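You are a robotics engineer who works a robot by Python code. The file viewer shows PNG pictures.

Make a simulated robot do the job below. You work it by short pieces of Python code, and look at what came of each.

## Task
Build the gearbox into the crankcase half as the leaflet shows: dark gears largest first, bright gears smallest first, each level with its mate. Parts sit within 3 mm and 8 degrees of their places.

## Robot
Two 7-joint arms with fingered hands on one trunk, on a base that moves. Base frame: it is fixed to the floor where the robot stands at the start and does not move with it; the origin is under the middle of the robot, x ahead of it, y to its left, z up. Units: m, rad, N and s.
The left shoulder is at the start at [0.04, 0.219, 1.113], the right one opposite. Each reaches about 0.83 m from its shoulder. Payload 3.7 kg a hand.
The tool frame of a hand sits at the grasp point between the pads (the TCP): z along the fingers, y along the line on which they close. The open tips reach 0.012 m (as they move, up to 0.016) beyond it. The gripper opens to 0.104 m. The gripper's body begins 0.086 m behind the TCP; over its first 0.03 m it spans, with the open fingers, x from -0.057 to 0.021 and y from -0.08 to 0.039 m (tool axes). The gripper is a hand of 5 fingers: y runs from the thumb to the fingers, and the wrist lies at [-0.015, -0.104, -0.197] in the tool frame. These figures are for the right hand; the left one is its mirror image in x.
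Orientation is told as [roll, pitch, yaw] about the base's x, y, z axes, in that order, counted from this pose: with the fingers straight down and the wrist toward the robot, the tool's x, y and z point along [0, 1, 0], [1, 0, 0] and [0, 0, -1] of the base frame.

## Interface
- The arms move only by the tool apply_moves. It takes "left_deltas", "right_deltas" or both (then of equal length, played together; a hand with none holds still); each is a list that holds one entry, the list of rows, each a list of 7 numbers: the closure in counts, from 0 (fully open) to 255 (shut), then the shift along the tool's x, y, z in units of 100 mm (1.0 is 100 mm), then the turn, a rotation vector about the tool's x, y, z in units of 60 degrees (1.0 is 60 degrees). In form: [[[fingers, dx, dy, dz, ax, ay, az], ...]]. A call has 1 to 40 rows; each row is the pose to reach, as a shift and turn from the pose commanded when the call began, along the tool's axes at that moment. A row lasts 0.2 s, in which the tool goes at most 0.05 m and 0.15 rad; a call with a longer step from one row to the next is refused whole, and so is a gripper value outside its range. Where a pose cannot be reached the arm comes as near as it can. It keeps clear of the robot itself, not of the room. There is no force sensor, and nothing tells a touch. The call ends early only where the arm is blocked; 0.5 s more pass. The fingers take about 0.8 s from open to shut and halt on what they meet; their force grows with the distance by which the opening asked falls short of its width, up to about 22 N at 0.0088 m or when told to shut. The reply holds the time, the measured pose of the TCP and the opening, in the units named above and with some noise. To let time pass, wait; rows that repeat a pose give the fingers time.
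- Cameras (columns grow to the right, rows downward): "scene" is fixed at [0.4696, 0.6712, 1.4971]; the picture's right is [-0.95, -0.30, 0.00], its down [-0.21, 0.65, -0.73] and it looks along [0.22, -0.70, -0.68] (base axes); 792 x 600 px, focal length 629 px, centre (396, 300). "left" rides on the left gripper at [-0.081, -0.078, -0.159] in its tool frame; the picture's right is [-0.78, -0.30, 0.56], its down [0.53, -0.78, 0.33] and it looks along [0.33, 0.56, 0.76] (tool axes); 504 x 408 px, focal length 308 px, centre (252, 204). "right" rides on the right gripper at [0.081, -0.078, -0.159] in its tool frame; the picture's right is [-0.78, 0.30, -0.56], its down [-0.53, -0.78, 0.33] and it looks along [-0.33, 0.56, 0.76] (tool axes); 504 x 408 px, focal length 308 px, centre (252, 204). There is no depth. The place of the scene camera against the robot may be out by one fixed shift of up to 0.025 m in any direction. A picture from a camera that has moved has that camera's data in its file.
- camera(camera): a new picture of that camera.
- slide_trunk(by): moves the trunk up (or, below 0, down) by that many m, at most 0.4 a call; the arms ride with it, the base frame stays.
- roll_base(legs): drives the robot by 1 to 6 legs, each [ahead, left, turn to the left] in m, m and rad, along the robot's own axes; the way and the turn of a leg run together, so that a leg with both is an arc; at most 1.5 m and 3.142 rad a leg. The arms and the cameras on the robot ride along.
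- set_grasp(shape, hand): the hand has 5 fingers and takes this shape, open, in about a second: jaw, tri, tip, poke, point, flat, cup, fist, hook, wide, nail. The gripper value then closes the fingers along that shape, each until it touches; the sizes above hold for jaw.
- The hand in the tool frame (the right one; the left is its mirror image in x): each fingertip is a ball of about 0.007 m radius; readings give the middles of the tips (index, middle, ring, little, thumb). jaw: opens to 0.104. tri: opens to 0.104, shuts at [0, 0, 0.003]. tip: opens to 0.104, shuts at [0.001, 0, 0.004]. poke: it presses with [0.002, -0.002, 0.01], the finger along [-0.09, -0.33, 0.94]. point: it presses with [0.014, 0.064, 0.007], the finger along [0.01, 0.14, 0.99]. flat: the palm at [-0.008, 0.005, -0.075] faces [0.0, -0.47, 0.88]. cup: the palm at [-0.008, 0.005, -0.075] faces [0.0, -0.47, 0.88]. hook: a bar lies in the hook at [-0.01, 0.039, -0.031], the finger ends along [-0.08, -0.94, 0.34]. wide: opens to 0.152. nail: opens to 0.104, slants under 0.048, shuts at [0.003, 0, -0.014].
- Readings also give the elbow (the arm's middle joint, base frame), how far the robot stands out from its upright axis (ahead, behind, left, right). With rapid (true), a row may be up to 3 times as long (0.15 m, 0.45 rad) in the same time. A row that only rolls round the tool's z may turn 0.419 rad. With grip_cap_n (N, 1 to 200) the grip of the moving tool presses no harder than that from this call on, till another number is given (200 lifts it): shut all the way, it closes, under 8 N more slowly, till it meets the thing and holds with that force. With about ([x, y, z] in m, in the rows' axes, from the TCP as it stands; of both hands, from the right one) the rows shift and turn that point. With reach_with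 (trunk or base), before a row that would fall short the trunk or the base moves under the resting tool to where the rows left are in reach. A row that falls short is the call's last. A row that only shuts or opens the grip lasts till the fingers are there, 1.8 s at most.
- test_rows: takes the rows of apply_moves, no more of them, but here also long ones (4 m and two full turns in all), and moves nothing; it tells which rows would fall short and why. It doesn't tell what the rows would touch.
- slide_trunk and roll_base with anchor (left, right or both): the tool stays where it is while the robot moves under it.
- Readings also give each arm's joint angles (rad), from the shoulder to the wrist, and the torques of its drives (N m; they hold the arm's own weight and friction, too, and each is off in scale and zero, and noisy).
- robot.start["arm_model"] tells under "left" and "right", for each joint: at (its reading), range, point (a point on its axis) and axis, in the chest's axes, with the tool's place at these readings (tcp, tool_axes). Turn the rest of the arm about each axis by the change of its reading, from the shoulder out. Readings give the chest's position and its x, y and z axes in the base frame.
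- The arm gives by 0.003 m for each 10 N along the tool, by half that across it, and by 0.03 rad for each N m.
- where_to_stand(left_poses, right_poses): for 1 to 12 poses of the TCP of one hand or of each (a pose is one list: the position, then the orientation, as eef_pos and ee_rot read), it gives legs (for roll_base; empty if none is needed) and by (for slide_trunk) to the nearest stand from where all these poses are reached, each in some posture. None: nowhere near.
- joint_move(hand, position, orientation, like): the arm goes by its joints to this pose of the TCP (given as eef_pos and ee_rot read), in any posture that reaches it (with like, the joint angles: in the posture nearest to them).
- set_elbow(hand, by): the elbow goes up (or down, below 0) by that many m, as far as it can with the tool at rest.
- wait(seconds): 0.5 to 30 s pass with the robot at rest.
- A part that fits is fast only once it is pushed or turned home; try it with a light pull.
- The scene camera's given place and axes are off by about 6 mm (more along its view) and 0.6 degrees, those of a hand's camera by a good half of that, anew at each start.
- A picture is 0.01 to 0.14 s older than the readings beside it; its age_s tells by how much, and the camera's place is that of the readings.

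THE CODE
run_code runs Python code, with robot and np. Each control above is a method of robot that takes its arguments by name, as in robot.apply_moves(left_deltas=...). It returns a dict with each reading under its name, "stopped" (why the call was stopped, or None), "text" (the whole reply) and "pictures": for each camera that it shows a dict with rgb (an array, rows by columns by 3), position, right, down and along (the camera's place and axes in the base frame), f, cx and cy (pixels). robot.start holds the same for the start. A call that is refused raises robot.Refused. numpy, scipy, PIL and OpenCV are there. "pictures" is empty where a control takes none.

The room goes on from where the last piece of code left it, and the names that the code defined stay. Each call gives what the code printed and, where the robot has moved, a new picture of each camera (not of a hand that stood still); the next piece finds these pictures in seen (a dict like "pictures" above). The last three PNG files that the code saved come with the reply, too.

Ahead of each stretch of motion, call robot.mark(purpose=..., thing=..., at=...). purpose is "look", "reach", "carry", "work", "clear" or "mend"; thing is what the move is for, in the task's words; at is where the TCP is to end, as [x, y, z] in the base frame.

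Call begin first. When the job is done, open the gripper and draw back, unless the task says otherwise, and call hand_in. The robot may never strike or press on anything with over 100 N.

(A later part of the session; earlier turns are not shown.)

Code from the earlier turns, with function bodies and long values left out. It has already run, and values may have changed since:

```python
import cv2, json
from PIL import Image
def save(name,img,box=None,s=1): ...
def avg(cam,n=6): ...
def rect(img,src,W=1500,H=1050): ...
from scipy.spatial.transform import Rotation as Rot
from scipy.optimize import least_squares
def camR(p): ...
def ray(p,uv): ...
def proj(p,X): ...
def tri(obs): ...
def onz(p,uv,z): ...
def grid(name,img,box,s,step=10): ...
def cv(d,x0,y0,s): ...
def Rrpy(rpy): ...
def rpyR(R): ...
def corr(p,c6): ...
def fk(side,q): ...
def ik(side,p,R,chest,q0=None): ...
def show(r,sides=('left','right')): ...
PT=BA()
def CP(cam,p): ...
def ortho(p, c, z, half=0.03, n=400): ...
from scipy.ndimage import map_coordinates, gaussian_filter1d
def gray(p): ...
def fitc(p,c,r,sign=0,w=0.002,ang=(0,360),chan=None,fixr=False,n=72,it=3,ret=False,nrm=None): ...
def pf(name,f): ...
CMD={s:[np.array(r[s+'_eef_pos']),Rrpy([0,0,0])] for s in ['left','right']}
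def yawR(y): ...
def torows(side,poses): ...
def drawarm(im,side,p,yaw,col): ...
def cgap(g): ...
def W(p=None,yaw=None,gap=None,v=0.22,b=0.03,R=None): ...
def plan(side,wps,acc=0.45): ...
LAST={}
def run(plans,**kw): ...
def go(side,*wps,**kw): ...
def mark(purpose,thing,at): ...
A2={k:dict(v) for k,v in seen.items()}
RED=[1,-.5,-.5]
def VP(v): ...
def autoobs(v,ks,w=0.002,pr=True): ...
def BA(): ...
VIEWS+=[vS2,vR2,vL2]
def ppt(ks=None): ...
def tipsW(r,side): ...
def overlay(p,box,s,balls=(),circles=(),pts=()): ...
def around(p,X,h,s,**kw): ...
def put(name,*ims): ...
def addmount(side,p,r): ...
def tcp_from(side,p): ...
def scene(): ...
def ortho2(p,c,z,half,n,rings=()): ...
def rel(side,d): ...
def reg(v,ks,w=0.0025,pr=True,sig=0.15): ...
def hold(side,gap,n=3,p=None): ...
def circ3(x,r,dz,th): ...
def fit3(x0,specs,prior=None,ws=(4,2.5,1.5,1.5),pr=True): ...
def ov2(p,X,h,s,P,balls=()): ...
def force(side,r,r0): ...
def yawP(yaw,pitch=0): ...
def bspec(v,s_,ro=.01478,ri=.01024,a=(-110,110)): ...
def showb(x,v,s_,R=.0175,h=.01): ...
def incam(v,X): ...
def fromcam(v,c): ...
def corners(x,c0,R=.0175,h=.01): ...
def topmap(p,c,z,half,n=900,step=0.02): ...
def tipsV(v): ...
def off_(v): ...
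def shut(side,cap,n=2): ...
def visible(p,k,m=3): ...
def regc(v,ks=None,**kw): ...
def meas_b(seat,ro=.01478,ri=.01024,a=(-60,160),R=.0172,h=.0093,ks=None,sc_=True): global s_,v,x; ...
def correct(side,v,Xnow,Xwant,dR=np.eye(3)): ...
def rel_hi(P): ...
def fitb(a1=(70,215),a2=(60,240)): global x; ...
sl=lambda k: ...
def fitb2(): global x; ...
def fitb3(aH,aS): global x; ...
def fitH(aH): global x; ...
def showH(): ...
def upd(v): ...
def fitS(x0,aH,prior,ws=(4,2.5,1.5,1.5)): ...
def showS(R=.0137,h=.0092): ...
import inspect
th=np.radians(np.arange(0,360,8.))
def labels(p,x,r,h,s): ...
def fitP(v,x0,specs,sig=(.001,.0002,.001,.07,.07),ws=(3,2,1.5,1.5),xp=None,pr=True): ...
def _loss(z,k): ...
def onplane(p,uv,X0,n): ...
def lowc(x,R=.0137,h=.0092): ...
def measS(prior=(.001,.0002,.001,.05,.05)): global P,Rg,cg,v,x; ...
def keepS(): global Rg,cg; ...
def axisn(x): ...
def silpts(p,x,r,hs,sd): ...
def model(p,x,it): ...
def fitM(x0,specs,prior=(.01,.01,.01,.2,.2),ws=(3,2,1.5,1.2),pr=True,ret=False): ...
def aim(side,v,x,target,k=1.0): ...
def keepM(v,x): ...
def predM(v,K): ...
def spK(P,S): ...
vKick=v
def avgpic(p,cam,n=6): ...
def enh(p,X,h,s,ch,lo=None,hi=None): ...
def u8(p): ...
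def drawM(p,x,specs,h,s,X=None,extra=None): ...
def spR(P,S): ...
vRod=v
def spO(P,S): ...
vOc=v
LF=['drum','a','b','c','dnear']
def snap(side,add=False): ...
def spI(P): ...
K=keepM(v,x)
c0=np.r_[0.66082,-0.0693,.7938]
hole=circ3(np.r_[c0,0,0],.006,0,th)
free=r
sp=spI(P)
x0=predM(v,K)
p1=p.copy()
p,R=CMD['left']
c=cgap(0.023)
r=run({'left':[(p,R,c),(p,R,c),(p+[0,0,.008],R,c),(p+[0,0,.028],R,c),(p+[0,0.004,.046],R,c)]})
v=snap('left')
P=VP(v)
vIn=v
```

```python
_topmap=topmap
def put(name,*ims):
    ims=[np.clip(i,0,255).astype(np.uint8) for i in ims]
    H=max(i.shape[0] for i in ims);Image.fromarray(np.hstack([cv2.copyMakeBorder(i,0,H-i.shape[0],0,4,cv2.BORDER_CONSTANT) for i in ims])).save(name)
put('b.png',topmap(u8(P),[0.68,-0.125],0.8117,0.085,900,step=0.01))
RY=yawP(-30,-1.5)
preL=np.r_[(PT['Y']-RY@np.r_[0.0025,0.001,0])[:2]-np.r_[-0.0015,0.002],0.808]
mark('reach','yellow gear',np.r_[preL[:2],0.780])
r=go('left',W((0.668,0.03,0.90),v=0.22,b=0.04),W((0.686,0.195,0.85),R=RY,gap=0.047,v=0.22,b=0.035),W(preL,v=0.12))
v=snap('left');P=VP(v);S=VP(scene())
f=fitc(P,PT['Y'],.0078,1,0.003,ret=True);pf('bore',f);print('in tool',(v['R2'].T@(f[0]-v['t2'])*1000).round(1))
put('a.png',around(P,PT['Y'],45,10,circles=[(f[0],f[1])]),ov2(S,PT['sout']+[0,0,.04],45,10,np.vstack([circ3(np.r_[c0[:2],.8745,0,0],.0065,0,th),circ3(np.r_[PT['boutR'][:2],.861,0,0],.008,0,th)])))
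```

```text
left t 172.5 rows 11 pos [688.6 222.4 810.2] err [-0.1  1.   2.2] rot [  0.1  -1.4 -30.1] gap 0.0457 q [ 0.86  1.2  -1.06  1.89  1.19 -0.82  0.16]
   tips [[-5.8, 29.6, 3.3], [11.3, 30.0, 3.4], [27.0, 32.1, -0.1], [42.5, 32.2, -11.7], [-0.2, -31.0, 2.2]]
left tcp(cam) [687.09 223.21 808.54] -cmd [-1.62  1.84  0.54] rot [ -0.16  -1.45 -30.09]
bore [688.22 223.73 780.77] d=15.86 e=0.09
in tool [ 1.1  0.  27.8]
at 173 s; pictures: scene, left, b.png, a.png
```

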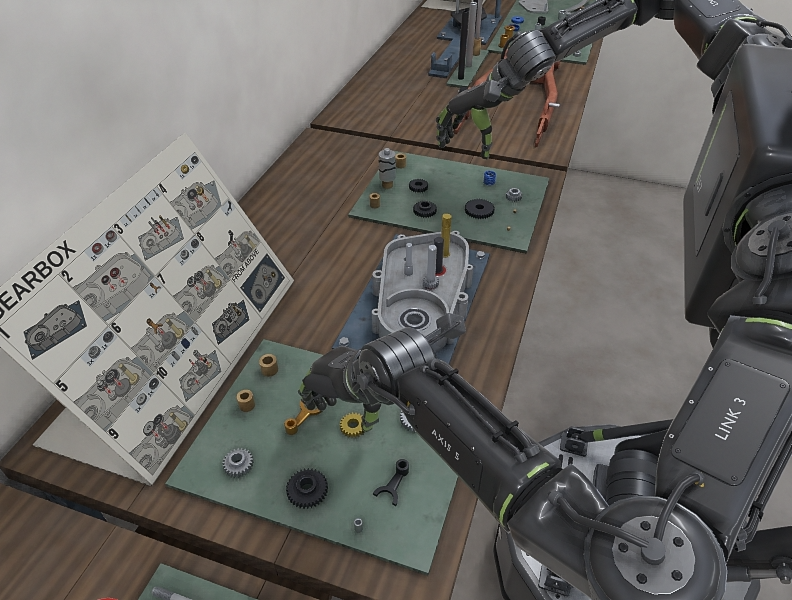

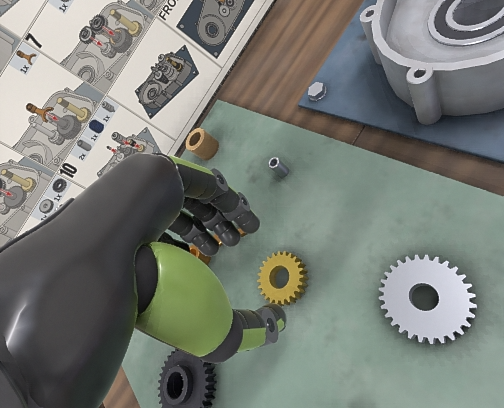

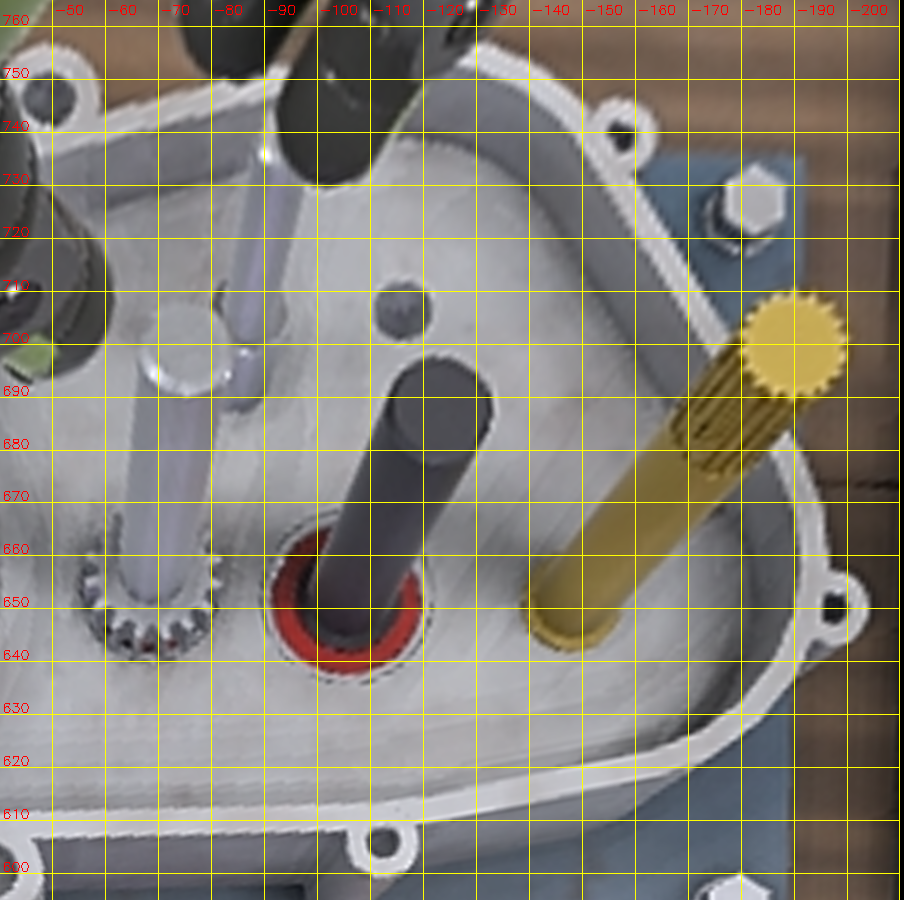

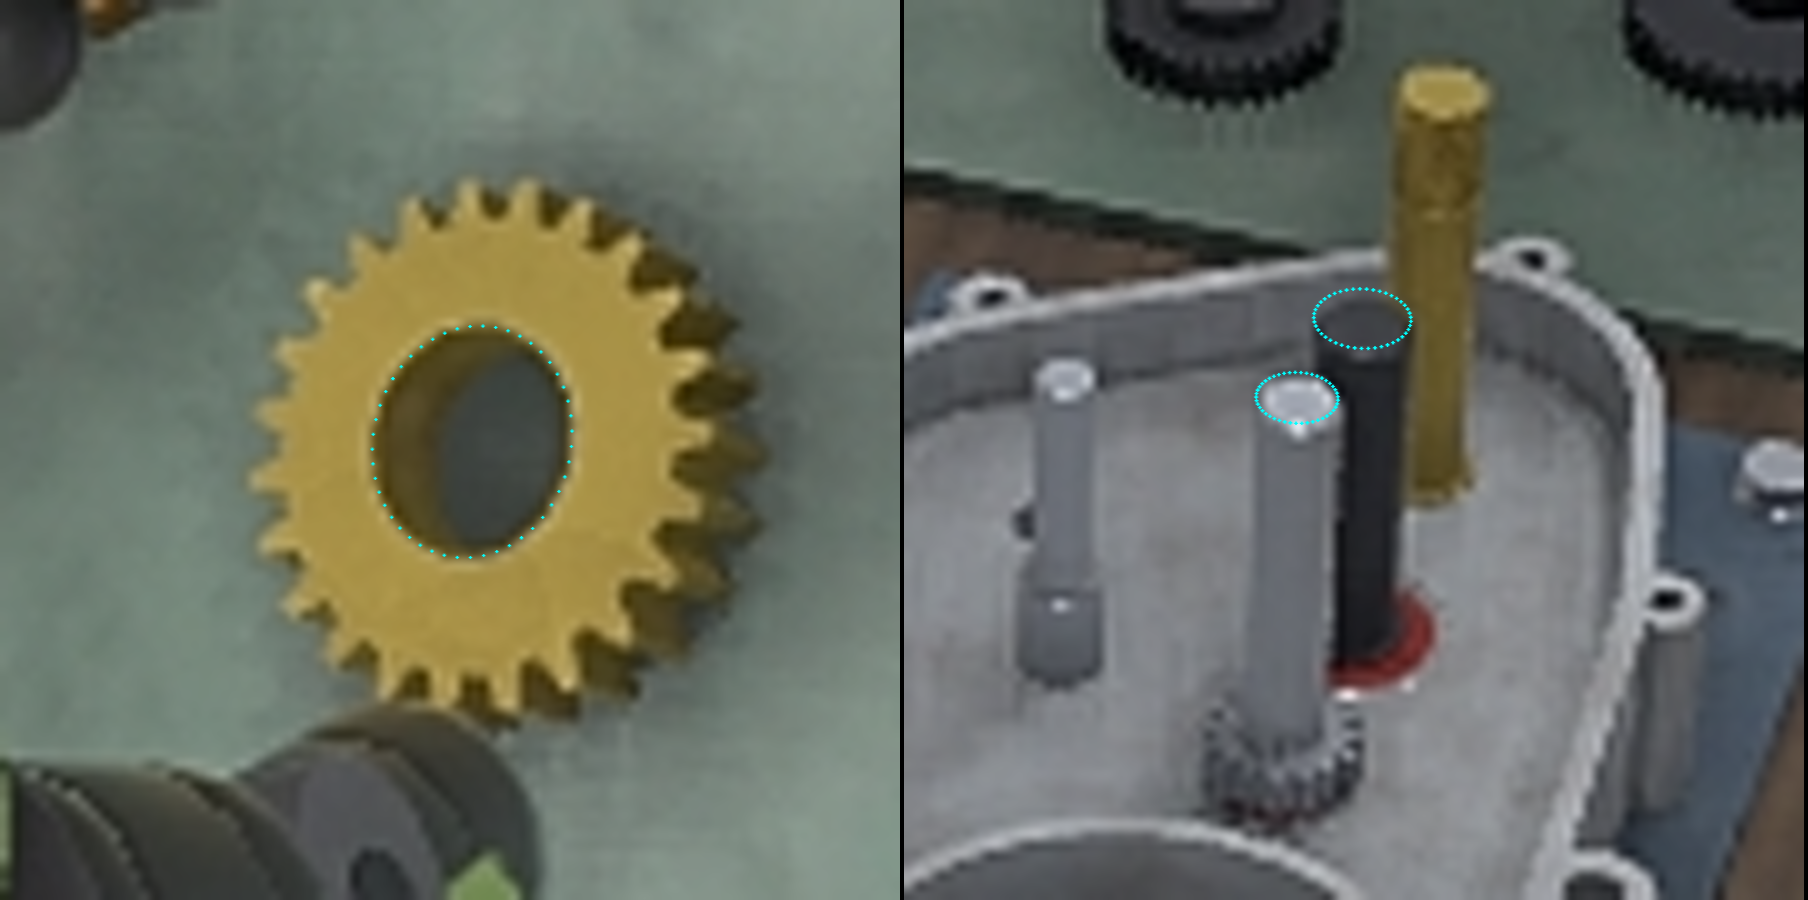

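```python
autoobs(v,['Y','B4','D2','e','f'],0.003)
P=VP(v)
put('a.png',*[around(P,PT[k],14,11,pts=[PT[k]]) for k in ['dow1','FL','mL1','e','f','D2']])
for k in ['dow1','FL','mL1','e','f','D2']: print(k,proj(P,PT[k]).round(1),proj(P,PT[k]).round()-14,v['obs'].get(k))
```

```text
Y [-1.1  -1.31] d=15.9 e=0.09;  B4 [-0.8  -1.01] d=13.9 e=0.02;  D2 [-1.25 -2.11] d=16.9 e=0.16;  e [-0.87 -0.83] d=5.7 e=0.11;  f [-1.45 -0.33] d=5.6 e=0.06;
dow1 [271.5 162.7] [257. 149.] None
FL [313.7  89.5] [300.  76.] None
mL1 [216.3  99.8] [202.  86.] None
e [417.2  74.7] [403.  61.] [419.49199862  73.63409212]
f [367.8  14. ] [354.   0.] [369.9091786   13.58508649]
D2 [172.6 386.4] [159. 372.] [174.97573794 385.26524286]
at 173 s; pictures: a.png
```

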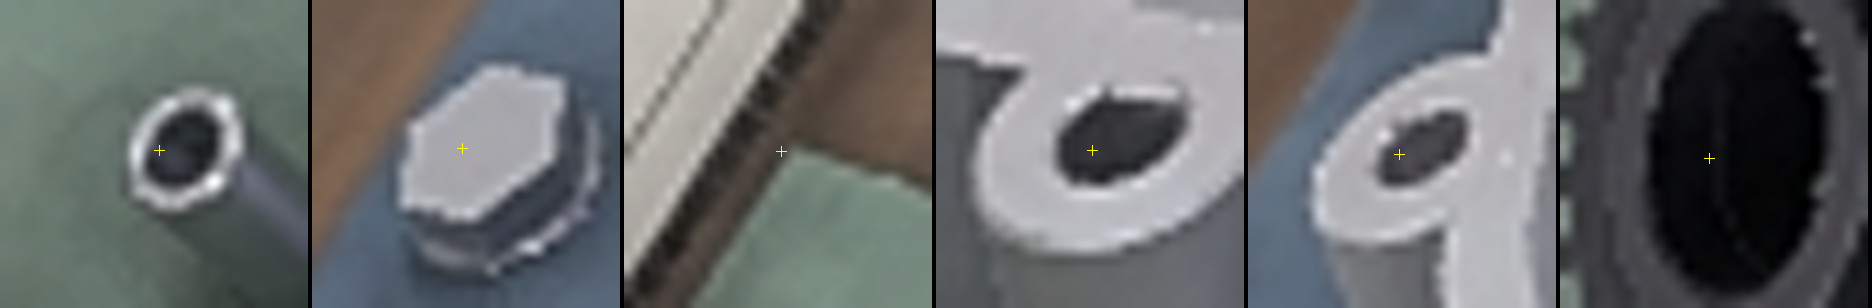

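```python
v['obs'].update(dow1=np.array([257+186/11,149+149/11]),FL=np.array([300+(482-312)/11,76+143/11]),mL1=np.array([202+(793-624)/11,86+147/11]))
VIEWS.append(v);vY0=v
def BA2():
    old={k:PT[k].copy() for k in PT}
    for w in VIEWS:
        for k in ('binR','boutR'): w['obs'].pop(k,None)
    BA();d=np.mean([PT[k]-old[k] for k in ['sin','sout','kick','rod','drum']],0);print('shift',(d*1000).round(2))
    for k in ('binR','boutR','rodT'): PT[k]=old[k]+d
BA2();upd(v);P=VP(v)
ppt(['sin','sout','kick','Y','B4','D2','dow1','mL1','mL2'])
print('tcp',v['t2']*1000,(v['t2']-CMD['left'][0])*1000,'Y in tool',(v['R2'].T@(PT['Y']-v['t2'])*1000).round(1))
```

```text
rms 0.52 {'scene': [-9.7, 14.3, -17.8, -4.2, -7.1, -1.1], 'left': [-1.7, -3.6, -0.2, 2.9, 0.0, 1.1], 'right': [2.1, -0.5, 4.7, -1.6, -4.4, -0.6]}
dp rms [0.39 0.3  0.41 0.7  1.1  0.73]
shift [-0.14  0.11 -0.32]
sin [660.9 -69.4 793.7]; sout [ 660.  -109.3  793.5]; kick [ 659.1 -154.3  793.6]; Y [689.1 225.2 780.4]; B4 [609.6 185.7 780.4]; D2 [710.7 333.4 787. ]; dow1 [742.8 155.  789. ]; mL1 [884.3 111.4 771.1]; mL2 [530.3 118.6 771. ]
tcp [687.43901046 223.96141797 809.33937126] [-1.26812392  2.5912354   1.33937126] Y in tool [ 2.   0.  28.9]
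at 173 s; pictures: none, as the robot has not moved
```

```python
want=np.r_[(PT['Y']-RY@np.r_[0.0025,0.0006,0])[:2],0.7803]
p=want-np.r_[-0.0012,0.0023,0.0011]
fr0=LAST['r']
r=go('left',W(p,v=0.06));print('F',force('left',r,fr0).round(1))
v=snap('left');reg(v,['Y','B4','e']);P=VP(v)
print('Y in tool',(v['R2'].T@(PT['Y']-v['t2'])*1000).round(1),'tips z',(tipsV(v)[:,2]*1000-771.05).round(1))
put('a.png',around(P,PT['Y'],60,7,pts=tipsV(v)))
```

```text
left t 173.4 rows 3 pos [687.2 222.6 780. ] err [-1.3  1.5  0.8] rot [  0.   -1.4 -30.1] gap 0.0458 q [ 0.83  1.18 -1.12  1.85  1.15 -0.75  0.16]
   tips [[-5.8, 29.6, 3.3], [11.3, 30.0, 3.4], [27.0, 32.1, -0.1], [42.5, 32.2, -11.7], [0.2, -31.9, 3.0]]
F [-0.8  0.4  1.8]
left tcp(cam) [687.48 222.03 780.33] -cmd [-1.04  0.97  1.13] rot [ -0.14  -1.49 -30.01]
reg ['Y', 'B4', 'e'] res px [-0.02  0.09 -0.05 -0.04  0.07 -0.  ] 
  tcp [687.29 222.65 780.47] -cmd [-1.22  1.6   1.27] [ -0.06  -1.45 -30.06]
Y in tool [3.1 0.3 0.1] tips z [ 6.9  6.8 10.3 21.9  5.6]
at 173 s; pictures: scene, left, a.png
```

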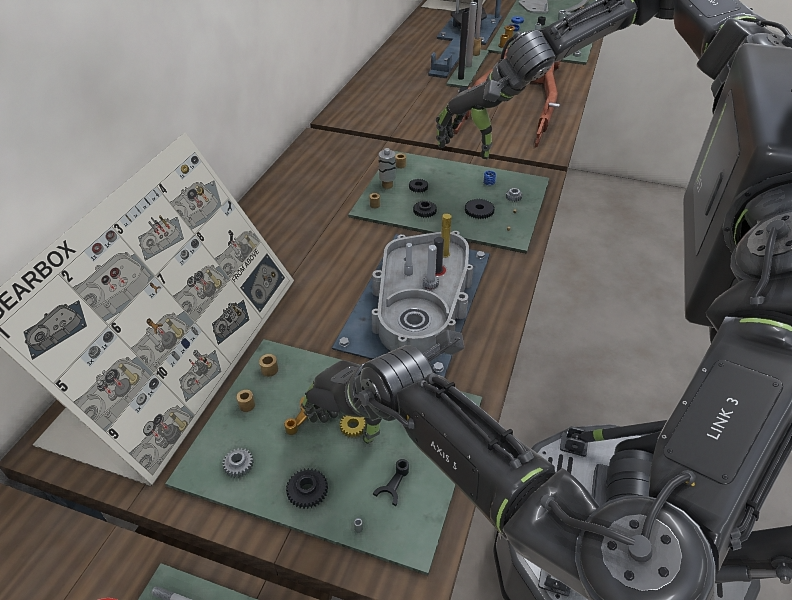

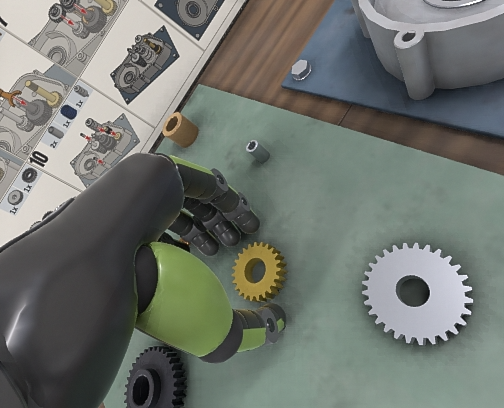

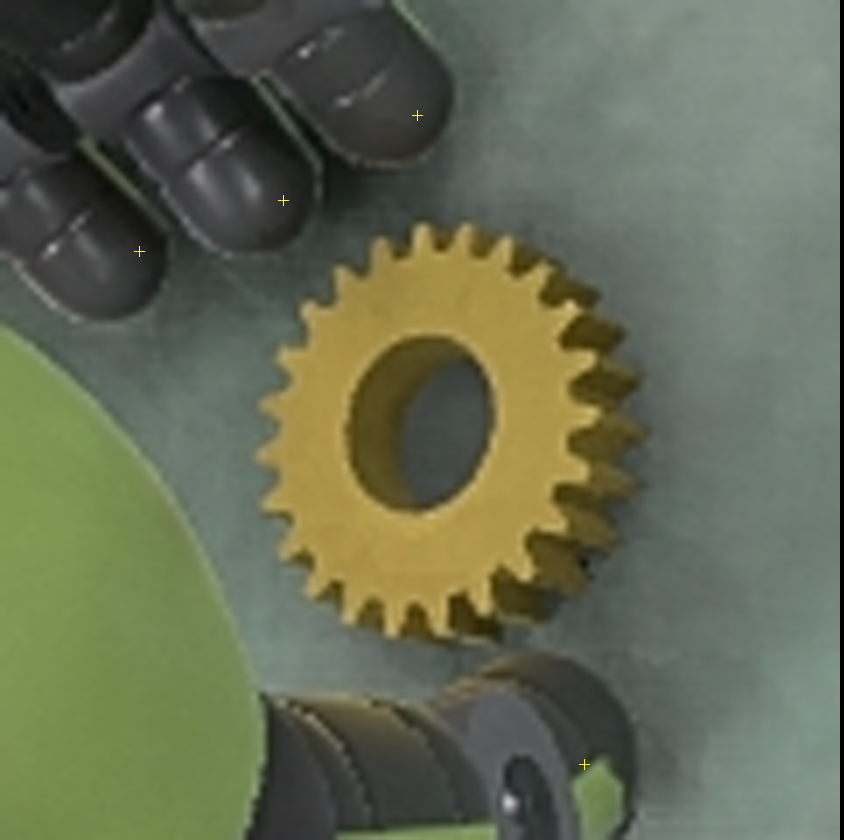

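```python
vY1=v
r=shut('left',5,n=1)
v=snap('left');reg(v,['B4','e']);P=VP(v)
f=fitc(P,PT['Y'],.0079,1,0.003,ret=True);pf('bore',f);print('Y in tool',(v['R2'].T@(f[0]-v['t2'])*1000).round(1),'tips z',(tipsV(v)[:,2]*1000-771.05).round(1))
def polar(p,x,r0,r1,ch=None,nr=60,nt=720):
    im=gray(p) if ch is None else p['rgb'].astype(np.float32)@np.array(ch,np.float32)
    t=np.arange(nt)/nt*2*np.pi;rr=np.linspace(r0,r1,nr)
    U=np.array([proj(p,circ3(x,q,0,t)) for q in rr])-0.5
    return map_coordinates(im,[U[...,1],U[...,0]],order=3,mode='nearest'),rr,t
I,rr,t=polar(VP(vY1),np.r_[PT['Y'],0,0],.013,.021)
Fq=np.abs(np.fft.rfft(I,axis=1));N=Fq[:,10:60].sum(0).argmax()+10;print('teeth',N,'amp by r',[(round(a*1000,1),int(b)) for a,b in zip(rr[::5],Fq[::5,N]/10)])
put('a.png',around(P,PT['Y'],60,7,pts=tipsV(v),circles=[(f[0],f[1])]))
put('b.png',cv2.resize(np.repeat(I[...,None],3,2),(1440,240)))
```

```text
left t 175.1 rows 1 pos [687.1 222.7 780.1] err [-1.4  1.6  0.9] rot [  0.1  -1.4 -30.1] gap 0.0251 q [ 0.83  1.18 -1.12  1.85  1.15 -0.75  0.16]
   tips [[-5.6, 19.7, 4.1], [11.3, 19.0, 4.1], [27.4, 13.6, 0.0], [43.3, 15.9, -12.0], [0.6, -22.1, 3.1]]
left tcp(cam) [687.44 222.13 780.46] -cmd [-1.07  1.07  1.26] rot [ -0.08  -1.53 -30.02]
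reg ['B4', 'e'] res px [-0.03  0.02  0.02 -0.01] 
  tcp [687.39 222.65 780.62] -cmd [-1.13  1.59  1.42] [-2.000e-02 -1.500e+00 -3.009e+01]
bore [689.95 224.67 780.4 ] d=15.94 e=0.02
Y in tool [3.  1.2 0.2] tips z [ 6.   6.   9.9 22.   5.9]
teeth 23 amp by r [(np.float64(13.0), 2), (np.float64(13.7), 1), (np.float64(14.4), 6), (np.float64(15.0), 156), (np.float64(15.7), 753), (np.float64(16.4), 1535), (np.float64(17.1), 1417), (np.float64(17.7), 1341), (np.float64(18.4), 610), (np.float64(19.1), 109), (np.float64(19.8), 92), (np.float64(20.5), 66)]
at 175 s; pictures: scene, left, a.png, b.png
```

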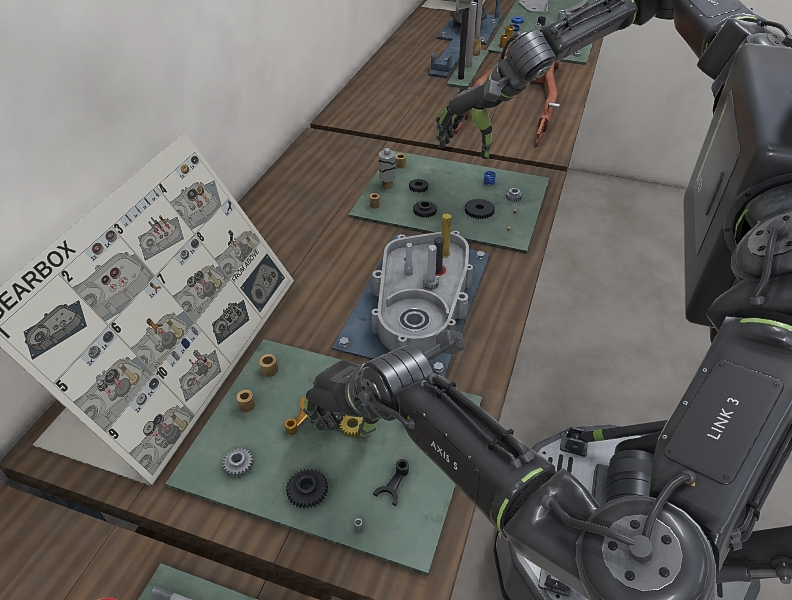

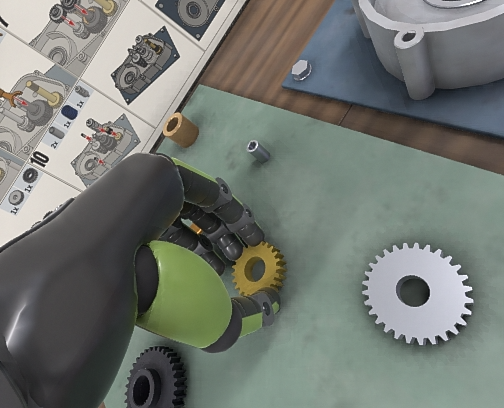

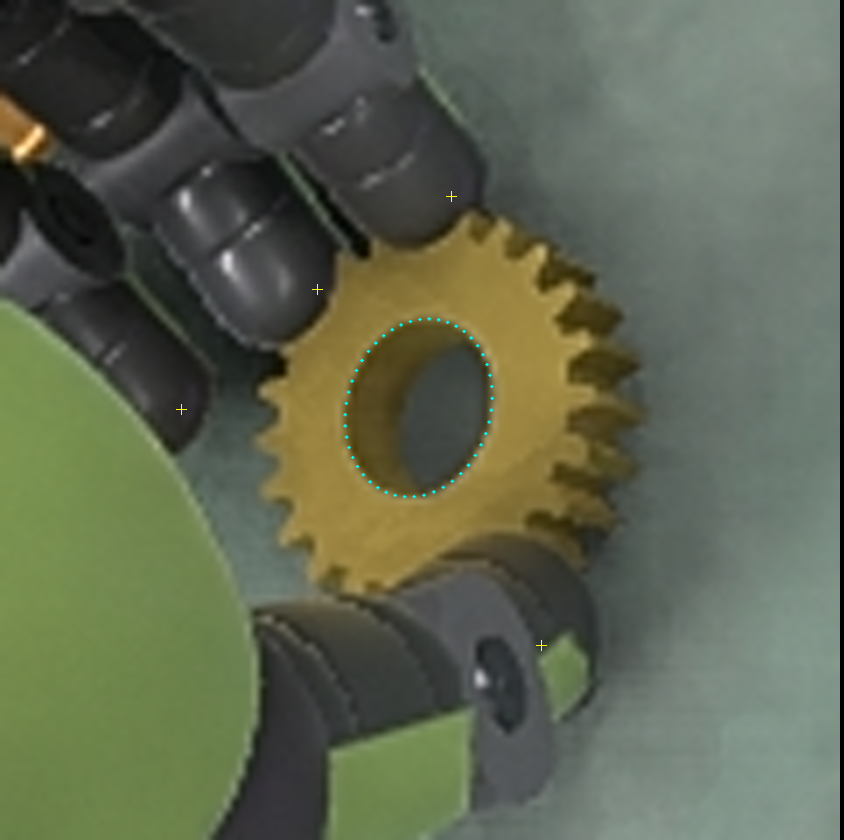

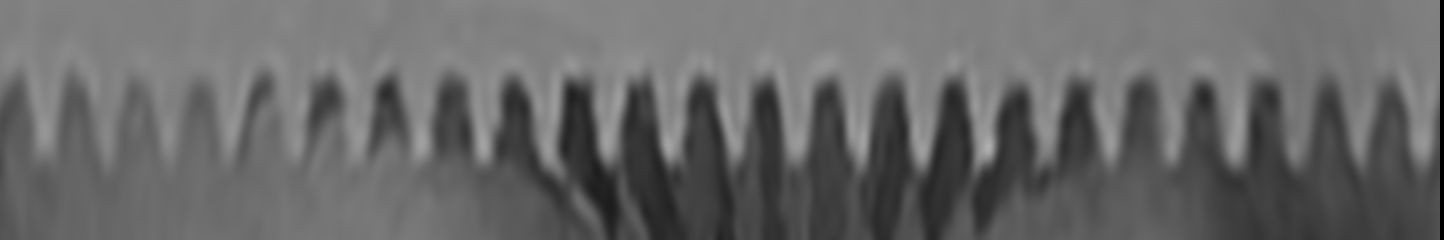

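```python
def gpts(x,G):
    """x: centre of the bore's top, tilt x, tilt y, spin. gives points, outward normals (in plane), kind, angle"""
    N=G['N'];ph=x[5]+2*np.pi*np.arange(N)/N;rp=(G['rt']+G['rr'])/2;hz=-G.get('hub',0)
    tb=np.radians(np.arange(0,360,10.))
    A=np.r_[ph,ph+np.pi/N,ph+G['a']/N,ph-G['a']/N,tb];r_=np.r_[[G['rt']]*N,[G['rr']]*N,[rp]*(2*N),[G['rb']]*len(tb)];z=np.r_[[hz]*(4*N),0*tb]
    nA=np.r_[ph,ph+np.pi/N,ph+1.25,ph-1.25,tb+np.pi];kind=np.r_[[0]*N,[1]*N,[2]*(2*N),[3]*len(tb)]
    if G.get('rh'):
        A=np.r_[A,tb];r_=np.r_[r_,[G['rh']]*len(tb)];z=np.r_[z,0*tb];nA=np.r_[nA,tb];kind=np.r_[kind,[4]*len(tb)]
    R=Rot.from_rotvec([x[3],x[4],0]).as_matrix()
    X=x[:3]+np.c_[r_*np.cos(A),r_*np.sin(A),z]@R.T;n=np.c_[np.cos(nA),np.sin(nA),0*A]@R.T
    return X,n,np.cross(R[:,2],n),kind,A
def hidden(v,X,rad=(.0085,.0085,.0085,.0085,.0115)):
    """true where a finger may cover X"""
    P=VP(v);T=np.array(v['r'][v['cam']+'_fingertips']);out=np.zeros(len(X),bool);D=X-P['position'];D/=np.linalg.norm(D,axis=1)[:,None]
    for i,t in enumerate(T):
        dirn=np.r_[0,0.62,-0.78] if i<4 else np.r_[0,-0.62,-0.78]
        for s in (0.001,.006,.012,.02,.03):
            C=v['t2']+v['R2']@(t+dirn*s)-P['position'];out|=np.linalg.norm(C-(D@C)[:,None]*D,axis=1)<rad[i]
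    return out
def gedges(p,x,G,w,mask=None,ch=None,sgn=0):
    X,n,tg,kind,A=gpts(x,G);im=gray(p) if ch is None else p['rgb'].astype(np.float32)@np.array(ch,np.float32)
    U=proj(p,X);T=proj(p,X+tg*1e-4)-U;N=np.stack([T[:,1],-T[:,0]],-1);N/=np.linalg.norm(N,axis=1)[:,None];N*=np.sign(((proj(p,X+n*1e-4)-U)*N).sum(1))[:,None]
    t=np.linspace(-w,w,41);Q=U[:,None]+N[:,None]*t[None,:,None]-0.5
    I=map_coordinates(im,[Q[...,1],Q[...,0]],order=3,mode='nearest');Gd=gaussian_filter1d(I,2,axis=1,order=1,mode='nearest')
    Gd=np.abs(Gd) if sgn==0 else Gd*sgn;j=Gd.argmax(1);g=Gd.max(1);ok=(j>0)&(j<40)&(g>0.35*np.median(g))
    if mask is not None: ok&=~mask
    return ok,N[ok],(U+N*t[j][:,None])[ok],kind
def gspin(p,x,G,mask_fn=None,ch=None,sgn=-1):
    t=np.arange(720)/720*2*np.pi;X=circ3(x,(G['rt']+G['rr'])/2,-G.get('hub',0),t);U=proj(p,X)-.5
    im=gray(p) if ch is None else p['rgb'].astype(np.float32)@np.array(ch,np.float32)
    I=map_coordinates(im,[U[:,1],U[:,0]],order=3,mode='nearest');I=I-gaussian_filter1d(I,720/G['N']/2,mode='wrap')
    if mask_fn is not None: I=I*~mask_fn(X)
    return np.angle((-sgn*I*np.exp(1j*G['N']*t)).sum())/G['N']
def fitG(v,x0,G,sig=(.0006,.0004,.0012,.1,.1),ws=(2.0,1.6,1.3,1.2),cal=False,xp=None,ch=None,sgn=0,extra=(),pr=True,held=True):
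    p=VP(v);x=np.array(x0,float);xp=x.copy() if xp is None else np.array(xp);sig=np.array(sig);G=dict(G);keys=[k for k in ('rt','rr','a','rb','rh') if G.get(k)] if cal else []
    for w in ws:
        m=hidden(v,gpts(x,G)[0]) if held else None
        ok,N,E,kind=gedges(p,x,G,w,m,ch,sgn);D=[(p,ok,N,E,1.0)]
        for q,mk,wt in extra:
            X_=gpts(x,G);o,n_,e_,_=gedges(q,x,G,max(1.0,w*.6),mk(X_[0],X_[3],X_[4]));D.append((q,o,n_,e_,wt))
        def f(y):
            g=dict(G);g.update({k:y[6+i] for i,k in enumerate(keys)});X=gpts(y[:6],g)[0]
            return np.concatenate([((proj(q,X[o])-e_)*n_).sum(1)*wt for q,o,n_,e_,wt in D]+[np.r_[v['R2'].T@(y[:3]-xp[:3]),y[3:5]-xp[3:5]]/sig*0.6])
        s=least_squares(f,np.r_[x,[G[k] for k in keys]],loss=lambda z:_loss(z,5),f_scale=0.2,x_scale=[.001]*3+[.02]*3+[.1 if k=='a' else .001 for k in keys]);x=s.x[:6]
        G.update({k:s.x[6+i] for i,k in enumerate(keys)})
    res=s.fun[:ok.sum()];kk=kind[ok]
    if pr: print('c',(x[:3]*1000).round(2),'tilt',np.degrees(x[3:5]).round(1),'spin %.1f'%np.degrees(x[5]),'moved in tool',(v['R2'].T@(x[:3]-xp[:3])*1000).round(2),'res',['%.2f/%.2f/%d'%(np.median(res[kk==i]),np.median(np.abs(res[kk==i])),(kk==i).sum()) for i in np.unique(kk)])
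    v['gE']=E
    return (x,G) if cal else x
def drawG(v,x,G,h=42,s=10,extra=None):
    p=VP(v);X=gpts(x,G)[0];X=X[~hidden(v,X)]
    return ov2(u8(p),x[:3],h,s,X if extra is None else np.vstack([X,extra]))
GY=dict(N=23,rt=.0186,rr=.0154,a=1.3,rb=.0079,t=.0093)
x=np.r_[f[0],0,0,0];x[5]=gspin(P,x,GY,lambda X:hidden(v,X))
x,GY=fitG(v,x,GY,sig=(.001,.001,1e-5,1e-4,1e-4),cal=True,sgn=-1);print(GY)
x2=fitG(v,x,GY,sig=(.005,.005,.005,.2,.2),sgn=-1)
put('a.png',drawG(v,x,GY))
```

```text
c [689.94 224.63 780.4 ] tilt [-0. -0.] spin -4.0 moved in tool [-0.04  0.01  0.  ] res ['0.00/0.13/11', '0.01/0.10/13', '0.05/0.11/22', '0.00/0.07/36']
{'N': 23, 'rt': np.float64(0.01844076269277315), 'rr': np.float64(0.015643002492243107), 'a': np.float64(1.4058482560274586), 'rb': np.float64(0.00796694586393818), 't': 0.0093}
c [690.05 224.67 780.25] tilt [ 0.  -0.3] spin -3.9 moved in tool [0.08 0.07 0.16] res ['-0.00/0.07/11', '0.01/0.10/13', '0.06/0.12/22', '-0.01/0.07/36']
at 175 s; pictures: a.png
```

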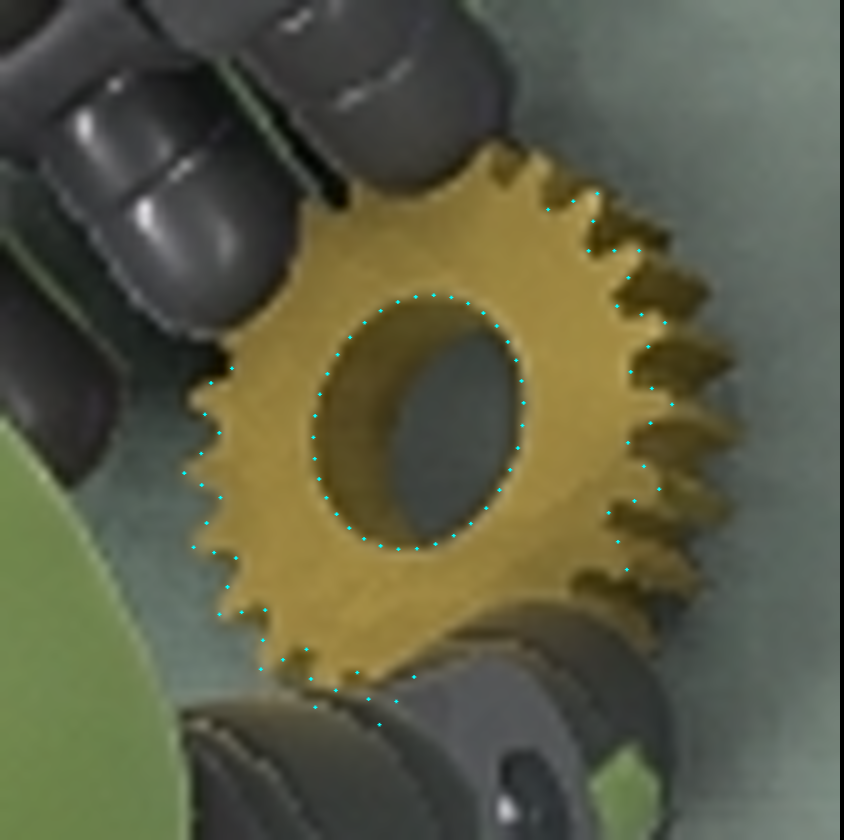

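```python
KG=(incam(v,x[:3]),camR(P).T@axisn(x),camR(P).T@np.r_[np.cos(x[5]),np.sin(x[5]),0]);vY2=v
S=VP(scene())
def topfit(name,z0,r,views,xy):
    ob=[]
    for p,ang,ch,sg in views:
        f=fitc(p,np.r_[xy,z0],r,sg,0.0018,chan=ch,ang=ang);print('  ',name,(f[0][:2]*1000).round(2),'d %.1f e %.2f'%(f[1]*2000,f[2]));ob.append((p,proj(p,f[0])))
    X,res=tri(ob);print(name,(X*1000).round(2),res);return X
Pi,Po,Pk,Pr_=VP(vIn),VP(vOc),VP(vKick),VP(vRod)
kT=topfit('kick',.8761,.0074,[(Pi,(0,360),None,-1),(Po,(0,360),None,-1),(Pk,(-70,200),None,-1),(Pr_,(0,360),None,-1),(S,(0,360),None,-1)],PT['kick'][:2])
put('a.png',*[around(u8(p),kT,18,9,circles=[(kT,.0074)]) for p in (Pi,Po,Pk,Pr_,S)])
```

```text
kick [ 658.5  -154.18] d 14.6 e 0.30
   kick [ 658.04 -154.88] d 13.8 e 0.24
   kick [ 658.9  -154.53] d 14.8 e 0.20
   kick [ 658.91 -154.1 ] d 14.4 e 0.27
   kick [ 658.27 -153.57] d 14.2 e 0.22
kick [ 658.78 -154.67  875.42] [array([ 0.2, -0.1]), array([-0.4, -0.6]), array([-0.4,  0.4]), array([-0.2,  0.4]), array([-0.1, -0.1])]
at 175 s; pictures: a.png
```

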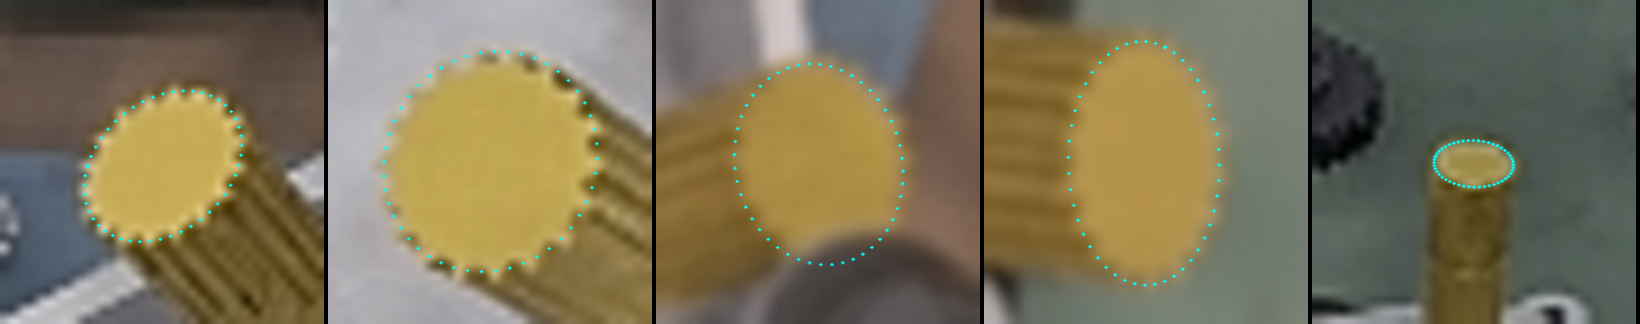

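```python
def predG(v,KG):
    C=camR(VP(v));n=C@KG[1];x=np.r_[fromcam(v,KG[0]),-np.arcsin(n[1]),np.arcsin(n[0]),0]
    e=Rot.from_rotvec([x[3],x[4],0]).as_matrix().T@(C@KG[2]);x[5]=np.arctan2(e[1],e[0]);return x
def keepG(v,x):
    C=camR(VP(v));R=Rot.from_rotvec([x[3],x[4],0]).as_matrix();return (incam(v,x[:3]),C.T@R[:,2],C.T@R@np.r_[np.cos(x[5]),np.sin(x[5]),0])
PT['kT']=kT
p0=CMD['left'][0].copy();d=v['t2']-x[:3]
tg=kT+d+np.r_[0,0,0.0093+0.034]-np.r_[-0.001,0.0012,0.001]
pl=plan('left',[W(p0+[0,0,0.02],v=0.05,b=0.008),W((0.684,0.19,0.86),v=0.18,b=0.04),W((0.665,0.02,0.925),v=0.22,b=0.05),W(tg,v=0.2)])
print(len(pl));mark('carry','yellow gear',np.r_[tg[:2],0.818])
r=run({'left':pl});free=r;print(r['left_elbow'])
v=snap('left');regc(v,['drum','a','b','c','dnear']);P=VP(v);S=VP(scene())
x0=predG(v,KG);print('pred',x0)
put('a.png',drawG(v,x0,GY,55,8,extra=circ3(np.r_[kT,0,0],.0074,0,th)),around(S,kT+[0,0,.02],35,12))
```

```text
14
left t 179.0 rows 14 pos [ 656.1 -157.1  919.6] err [-1.1  0.8  1.7] rot [  0.1  -1.4 -30.1] gap 0.0187 q [ 1.27  0.16 -1.26  1.83  0.76 -1.53  0.98]
   tips [[-6.0, 14.4, 3.7], [10.9, 19.6, 4.9], [27.6, 12.3, -0.8], [42.7, 15.0, -12.6], [0.4, -18.1, 3.8]]
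[0.551, 0.1935, 1.0278]
left tcp(cam) [ 656.71 -155.57  920.28] -cmd [-0.52  2.29  2.34] rot [ 1.000e-02 -1.520e+00 -3.012e+01]
reg ['drum', 'a', 'b', 'c'] res px [-1.1   0.7  -0.72 -0.57  0.8   0.46  0.29 -0.51] 
  tcp [ 655.11 -156.54  921.66] -cmd [-2.12  1.32  3.73] [  0.11  -1.72 -29.95]
pred [ 6.57652788e-01 -1.54556318e-01  9.21465761e-01  3.83577981e-05
 -4.46698216e-03 -6.68892783e-02]
at 179 s; pictures: scene, left, a.png
```

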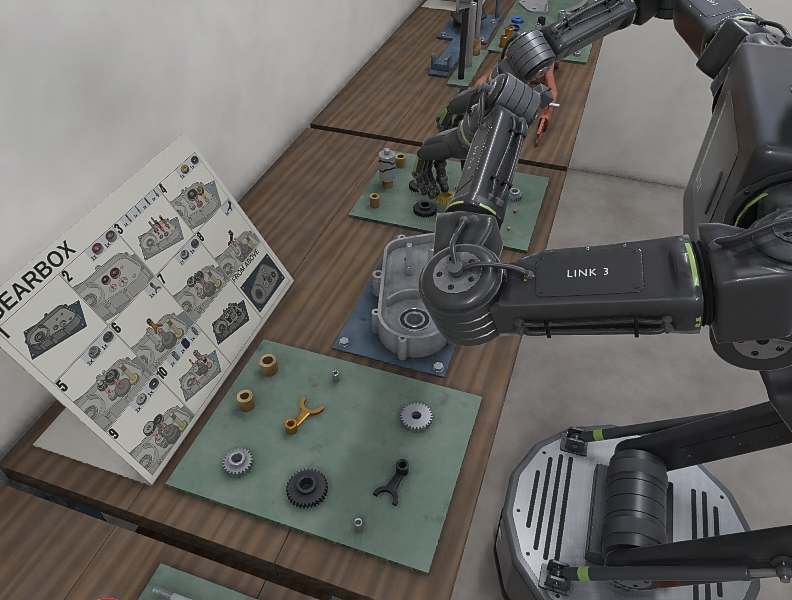

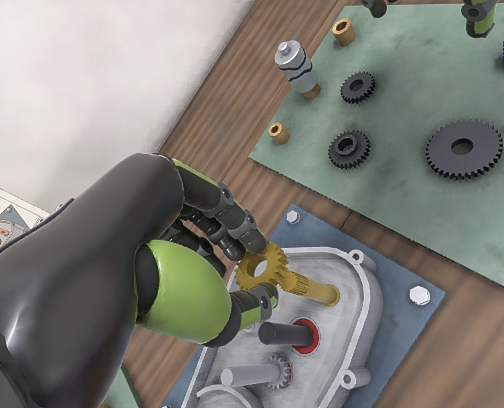

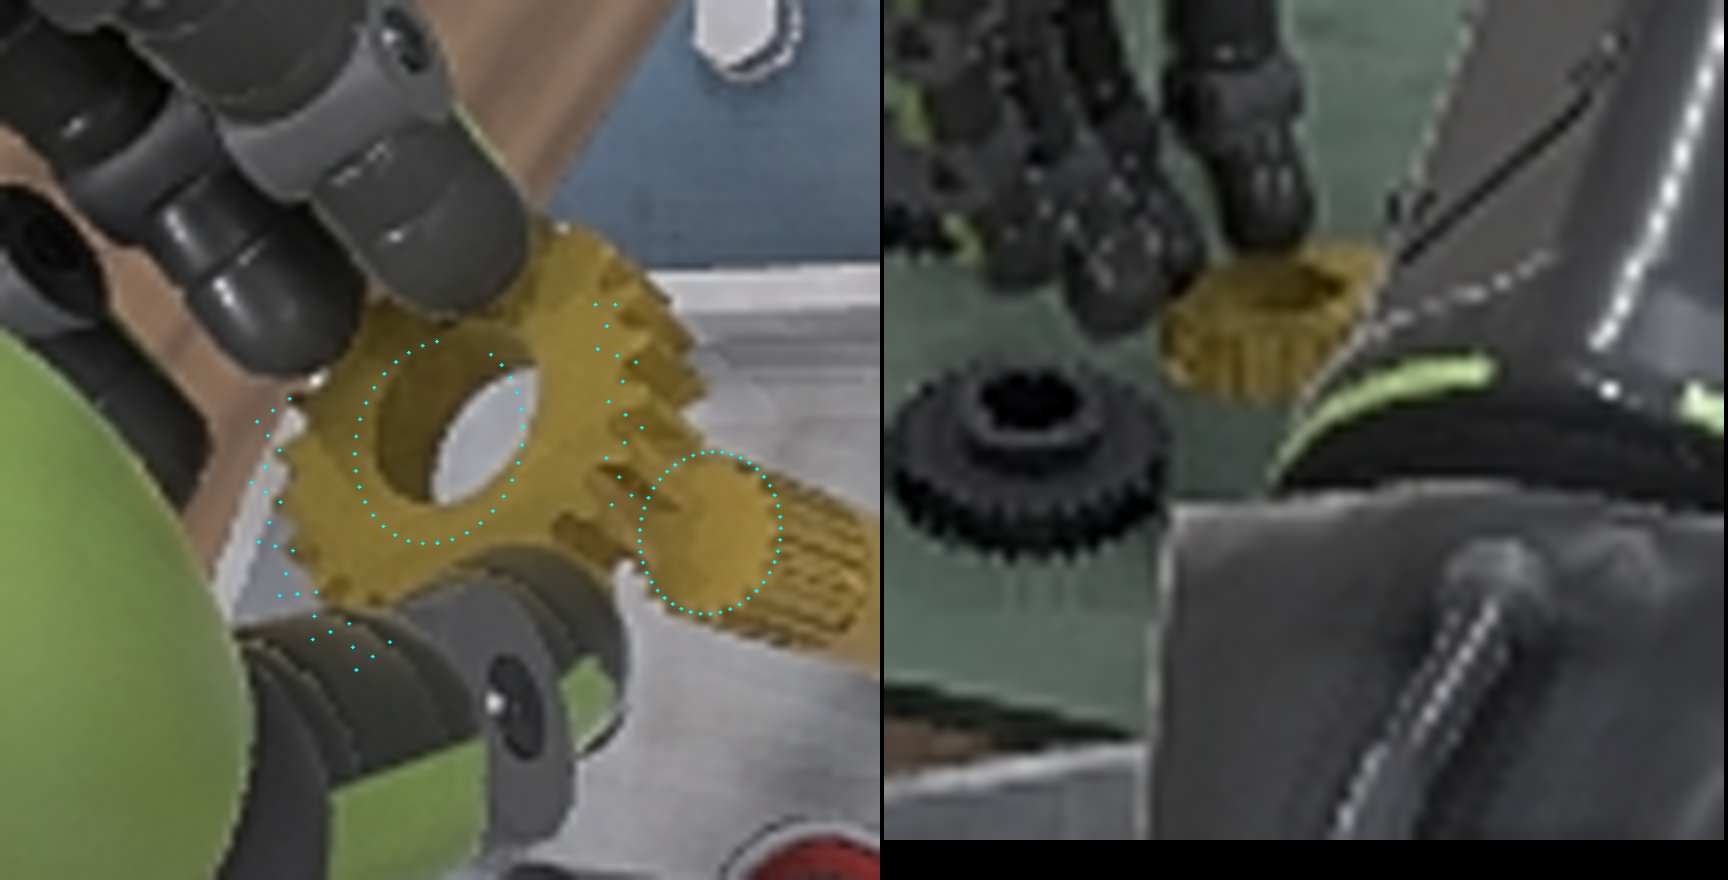

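```python
v['dp']=np.zeros(6);v['obs']={}
reg(v,['b','c','D1','D4','D3']);P=VP(v)
f=fitc(P,PT['boutR'],.0148,-1,0.002,chan=RED,ang=[(-210,-60)]);pf('boutR',f);print((f[0]-PT['boutR'])*1000)
best=None
for tx,ty in [(0.15,0.2),(0.1,.3),(0.25,0.1),(0,0.25),(-0.1,0.3),(.2,-.1),(.3,0)]:
    for dz in (-0.002,-0.004):
        c=onz(P,proj(P,x0[:3]).round()-55+np.array([458,420])/8,x0[2]+dz)
        y=fit3(np.r_[c,tx,ty],[(P,GY['rb'],0,1,None,(30,300))],prior=[.002,.002,.002,.3,.3],ws=(3,2,1.5,1.2))
put('a.png',ov2(P,y[:3],42,10,np.vstack([circ3(y,GY['rb'],0,th),circ3(y,GY['rt'],0,th),circ3(y,GY['rb'],-.0093,th)])),ov2(S,y[:3],25,16,np.vstack([circ3(y,GY['rb'],0,th),circ3(y,GY['rt'],0,th),circ3(y,GY['rt'],-.0093,th)])))
```

```text
reg ['b', 'c', 'D1', 'D4', 'D3'] res px [ 0.17  0.03 -0.1  -0.02 -0.02 -0.16 -0.05  0.18  0.07 -0.01] 
  tcp [ 656.16 -156.48  919.35] -cmd [-1.07  1.38  1.41] [ -0.14  -1.4  -30.07]
boutR [ 659.71 -109.34  792.82] d=29.53 e=0.09
[-0.35112862 -0.17523577  0.        ]
c [ 658.96 -157.49  919.94] tilt deg [ 5.  14.7] med px 0.21
c [ 661.88 -156.17  914.77] tilt deg [13.4 18.2] med px 0.24
c [ 661.59 -156.24  915.18] tilt deg [13.4 18.5] med px 0.22
c [ 661.81 -156.19  914.88] tilt deg [13.4 18.3] med px 0.21
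c [ 658.49 -157.28  920.07] tilt deg [-5.2  2.7] med px 0.39
c [ 663.02 -155.54  912.1 ] tilt deg [11.4  5. ] med px 0.20
c [ 658.22 -157.79  920.95] tilt deg [ 6.1 15.4] med px 0.23
c [ 659.31 -157.42  919.5 ] tilt deg [ 4.7 14.4] med px 0.23
c [ 657.63 -157.57  921.53] tilt deg [-7.2  3.6] med px 0.38
c [ 658.27 -157.37  920.57] tilt deg [-6.8  3.2] med px 0.41
c [ 660.   -156.72  917.05] tilt deg [4.2 3.1] med px 0.24
c [ 662.13 -155.88  913.37] tilt deg [12.5  5.6] med px 0.13
c [ 662.04 -155.9   913.46] tilt deg [12.9  5.8] med px 0.13
c [ 662.09 -155.89  913.4 ] tilt deg [12.8  5.7] med px 0.13
at 179 s; pictures: a.png
```

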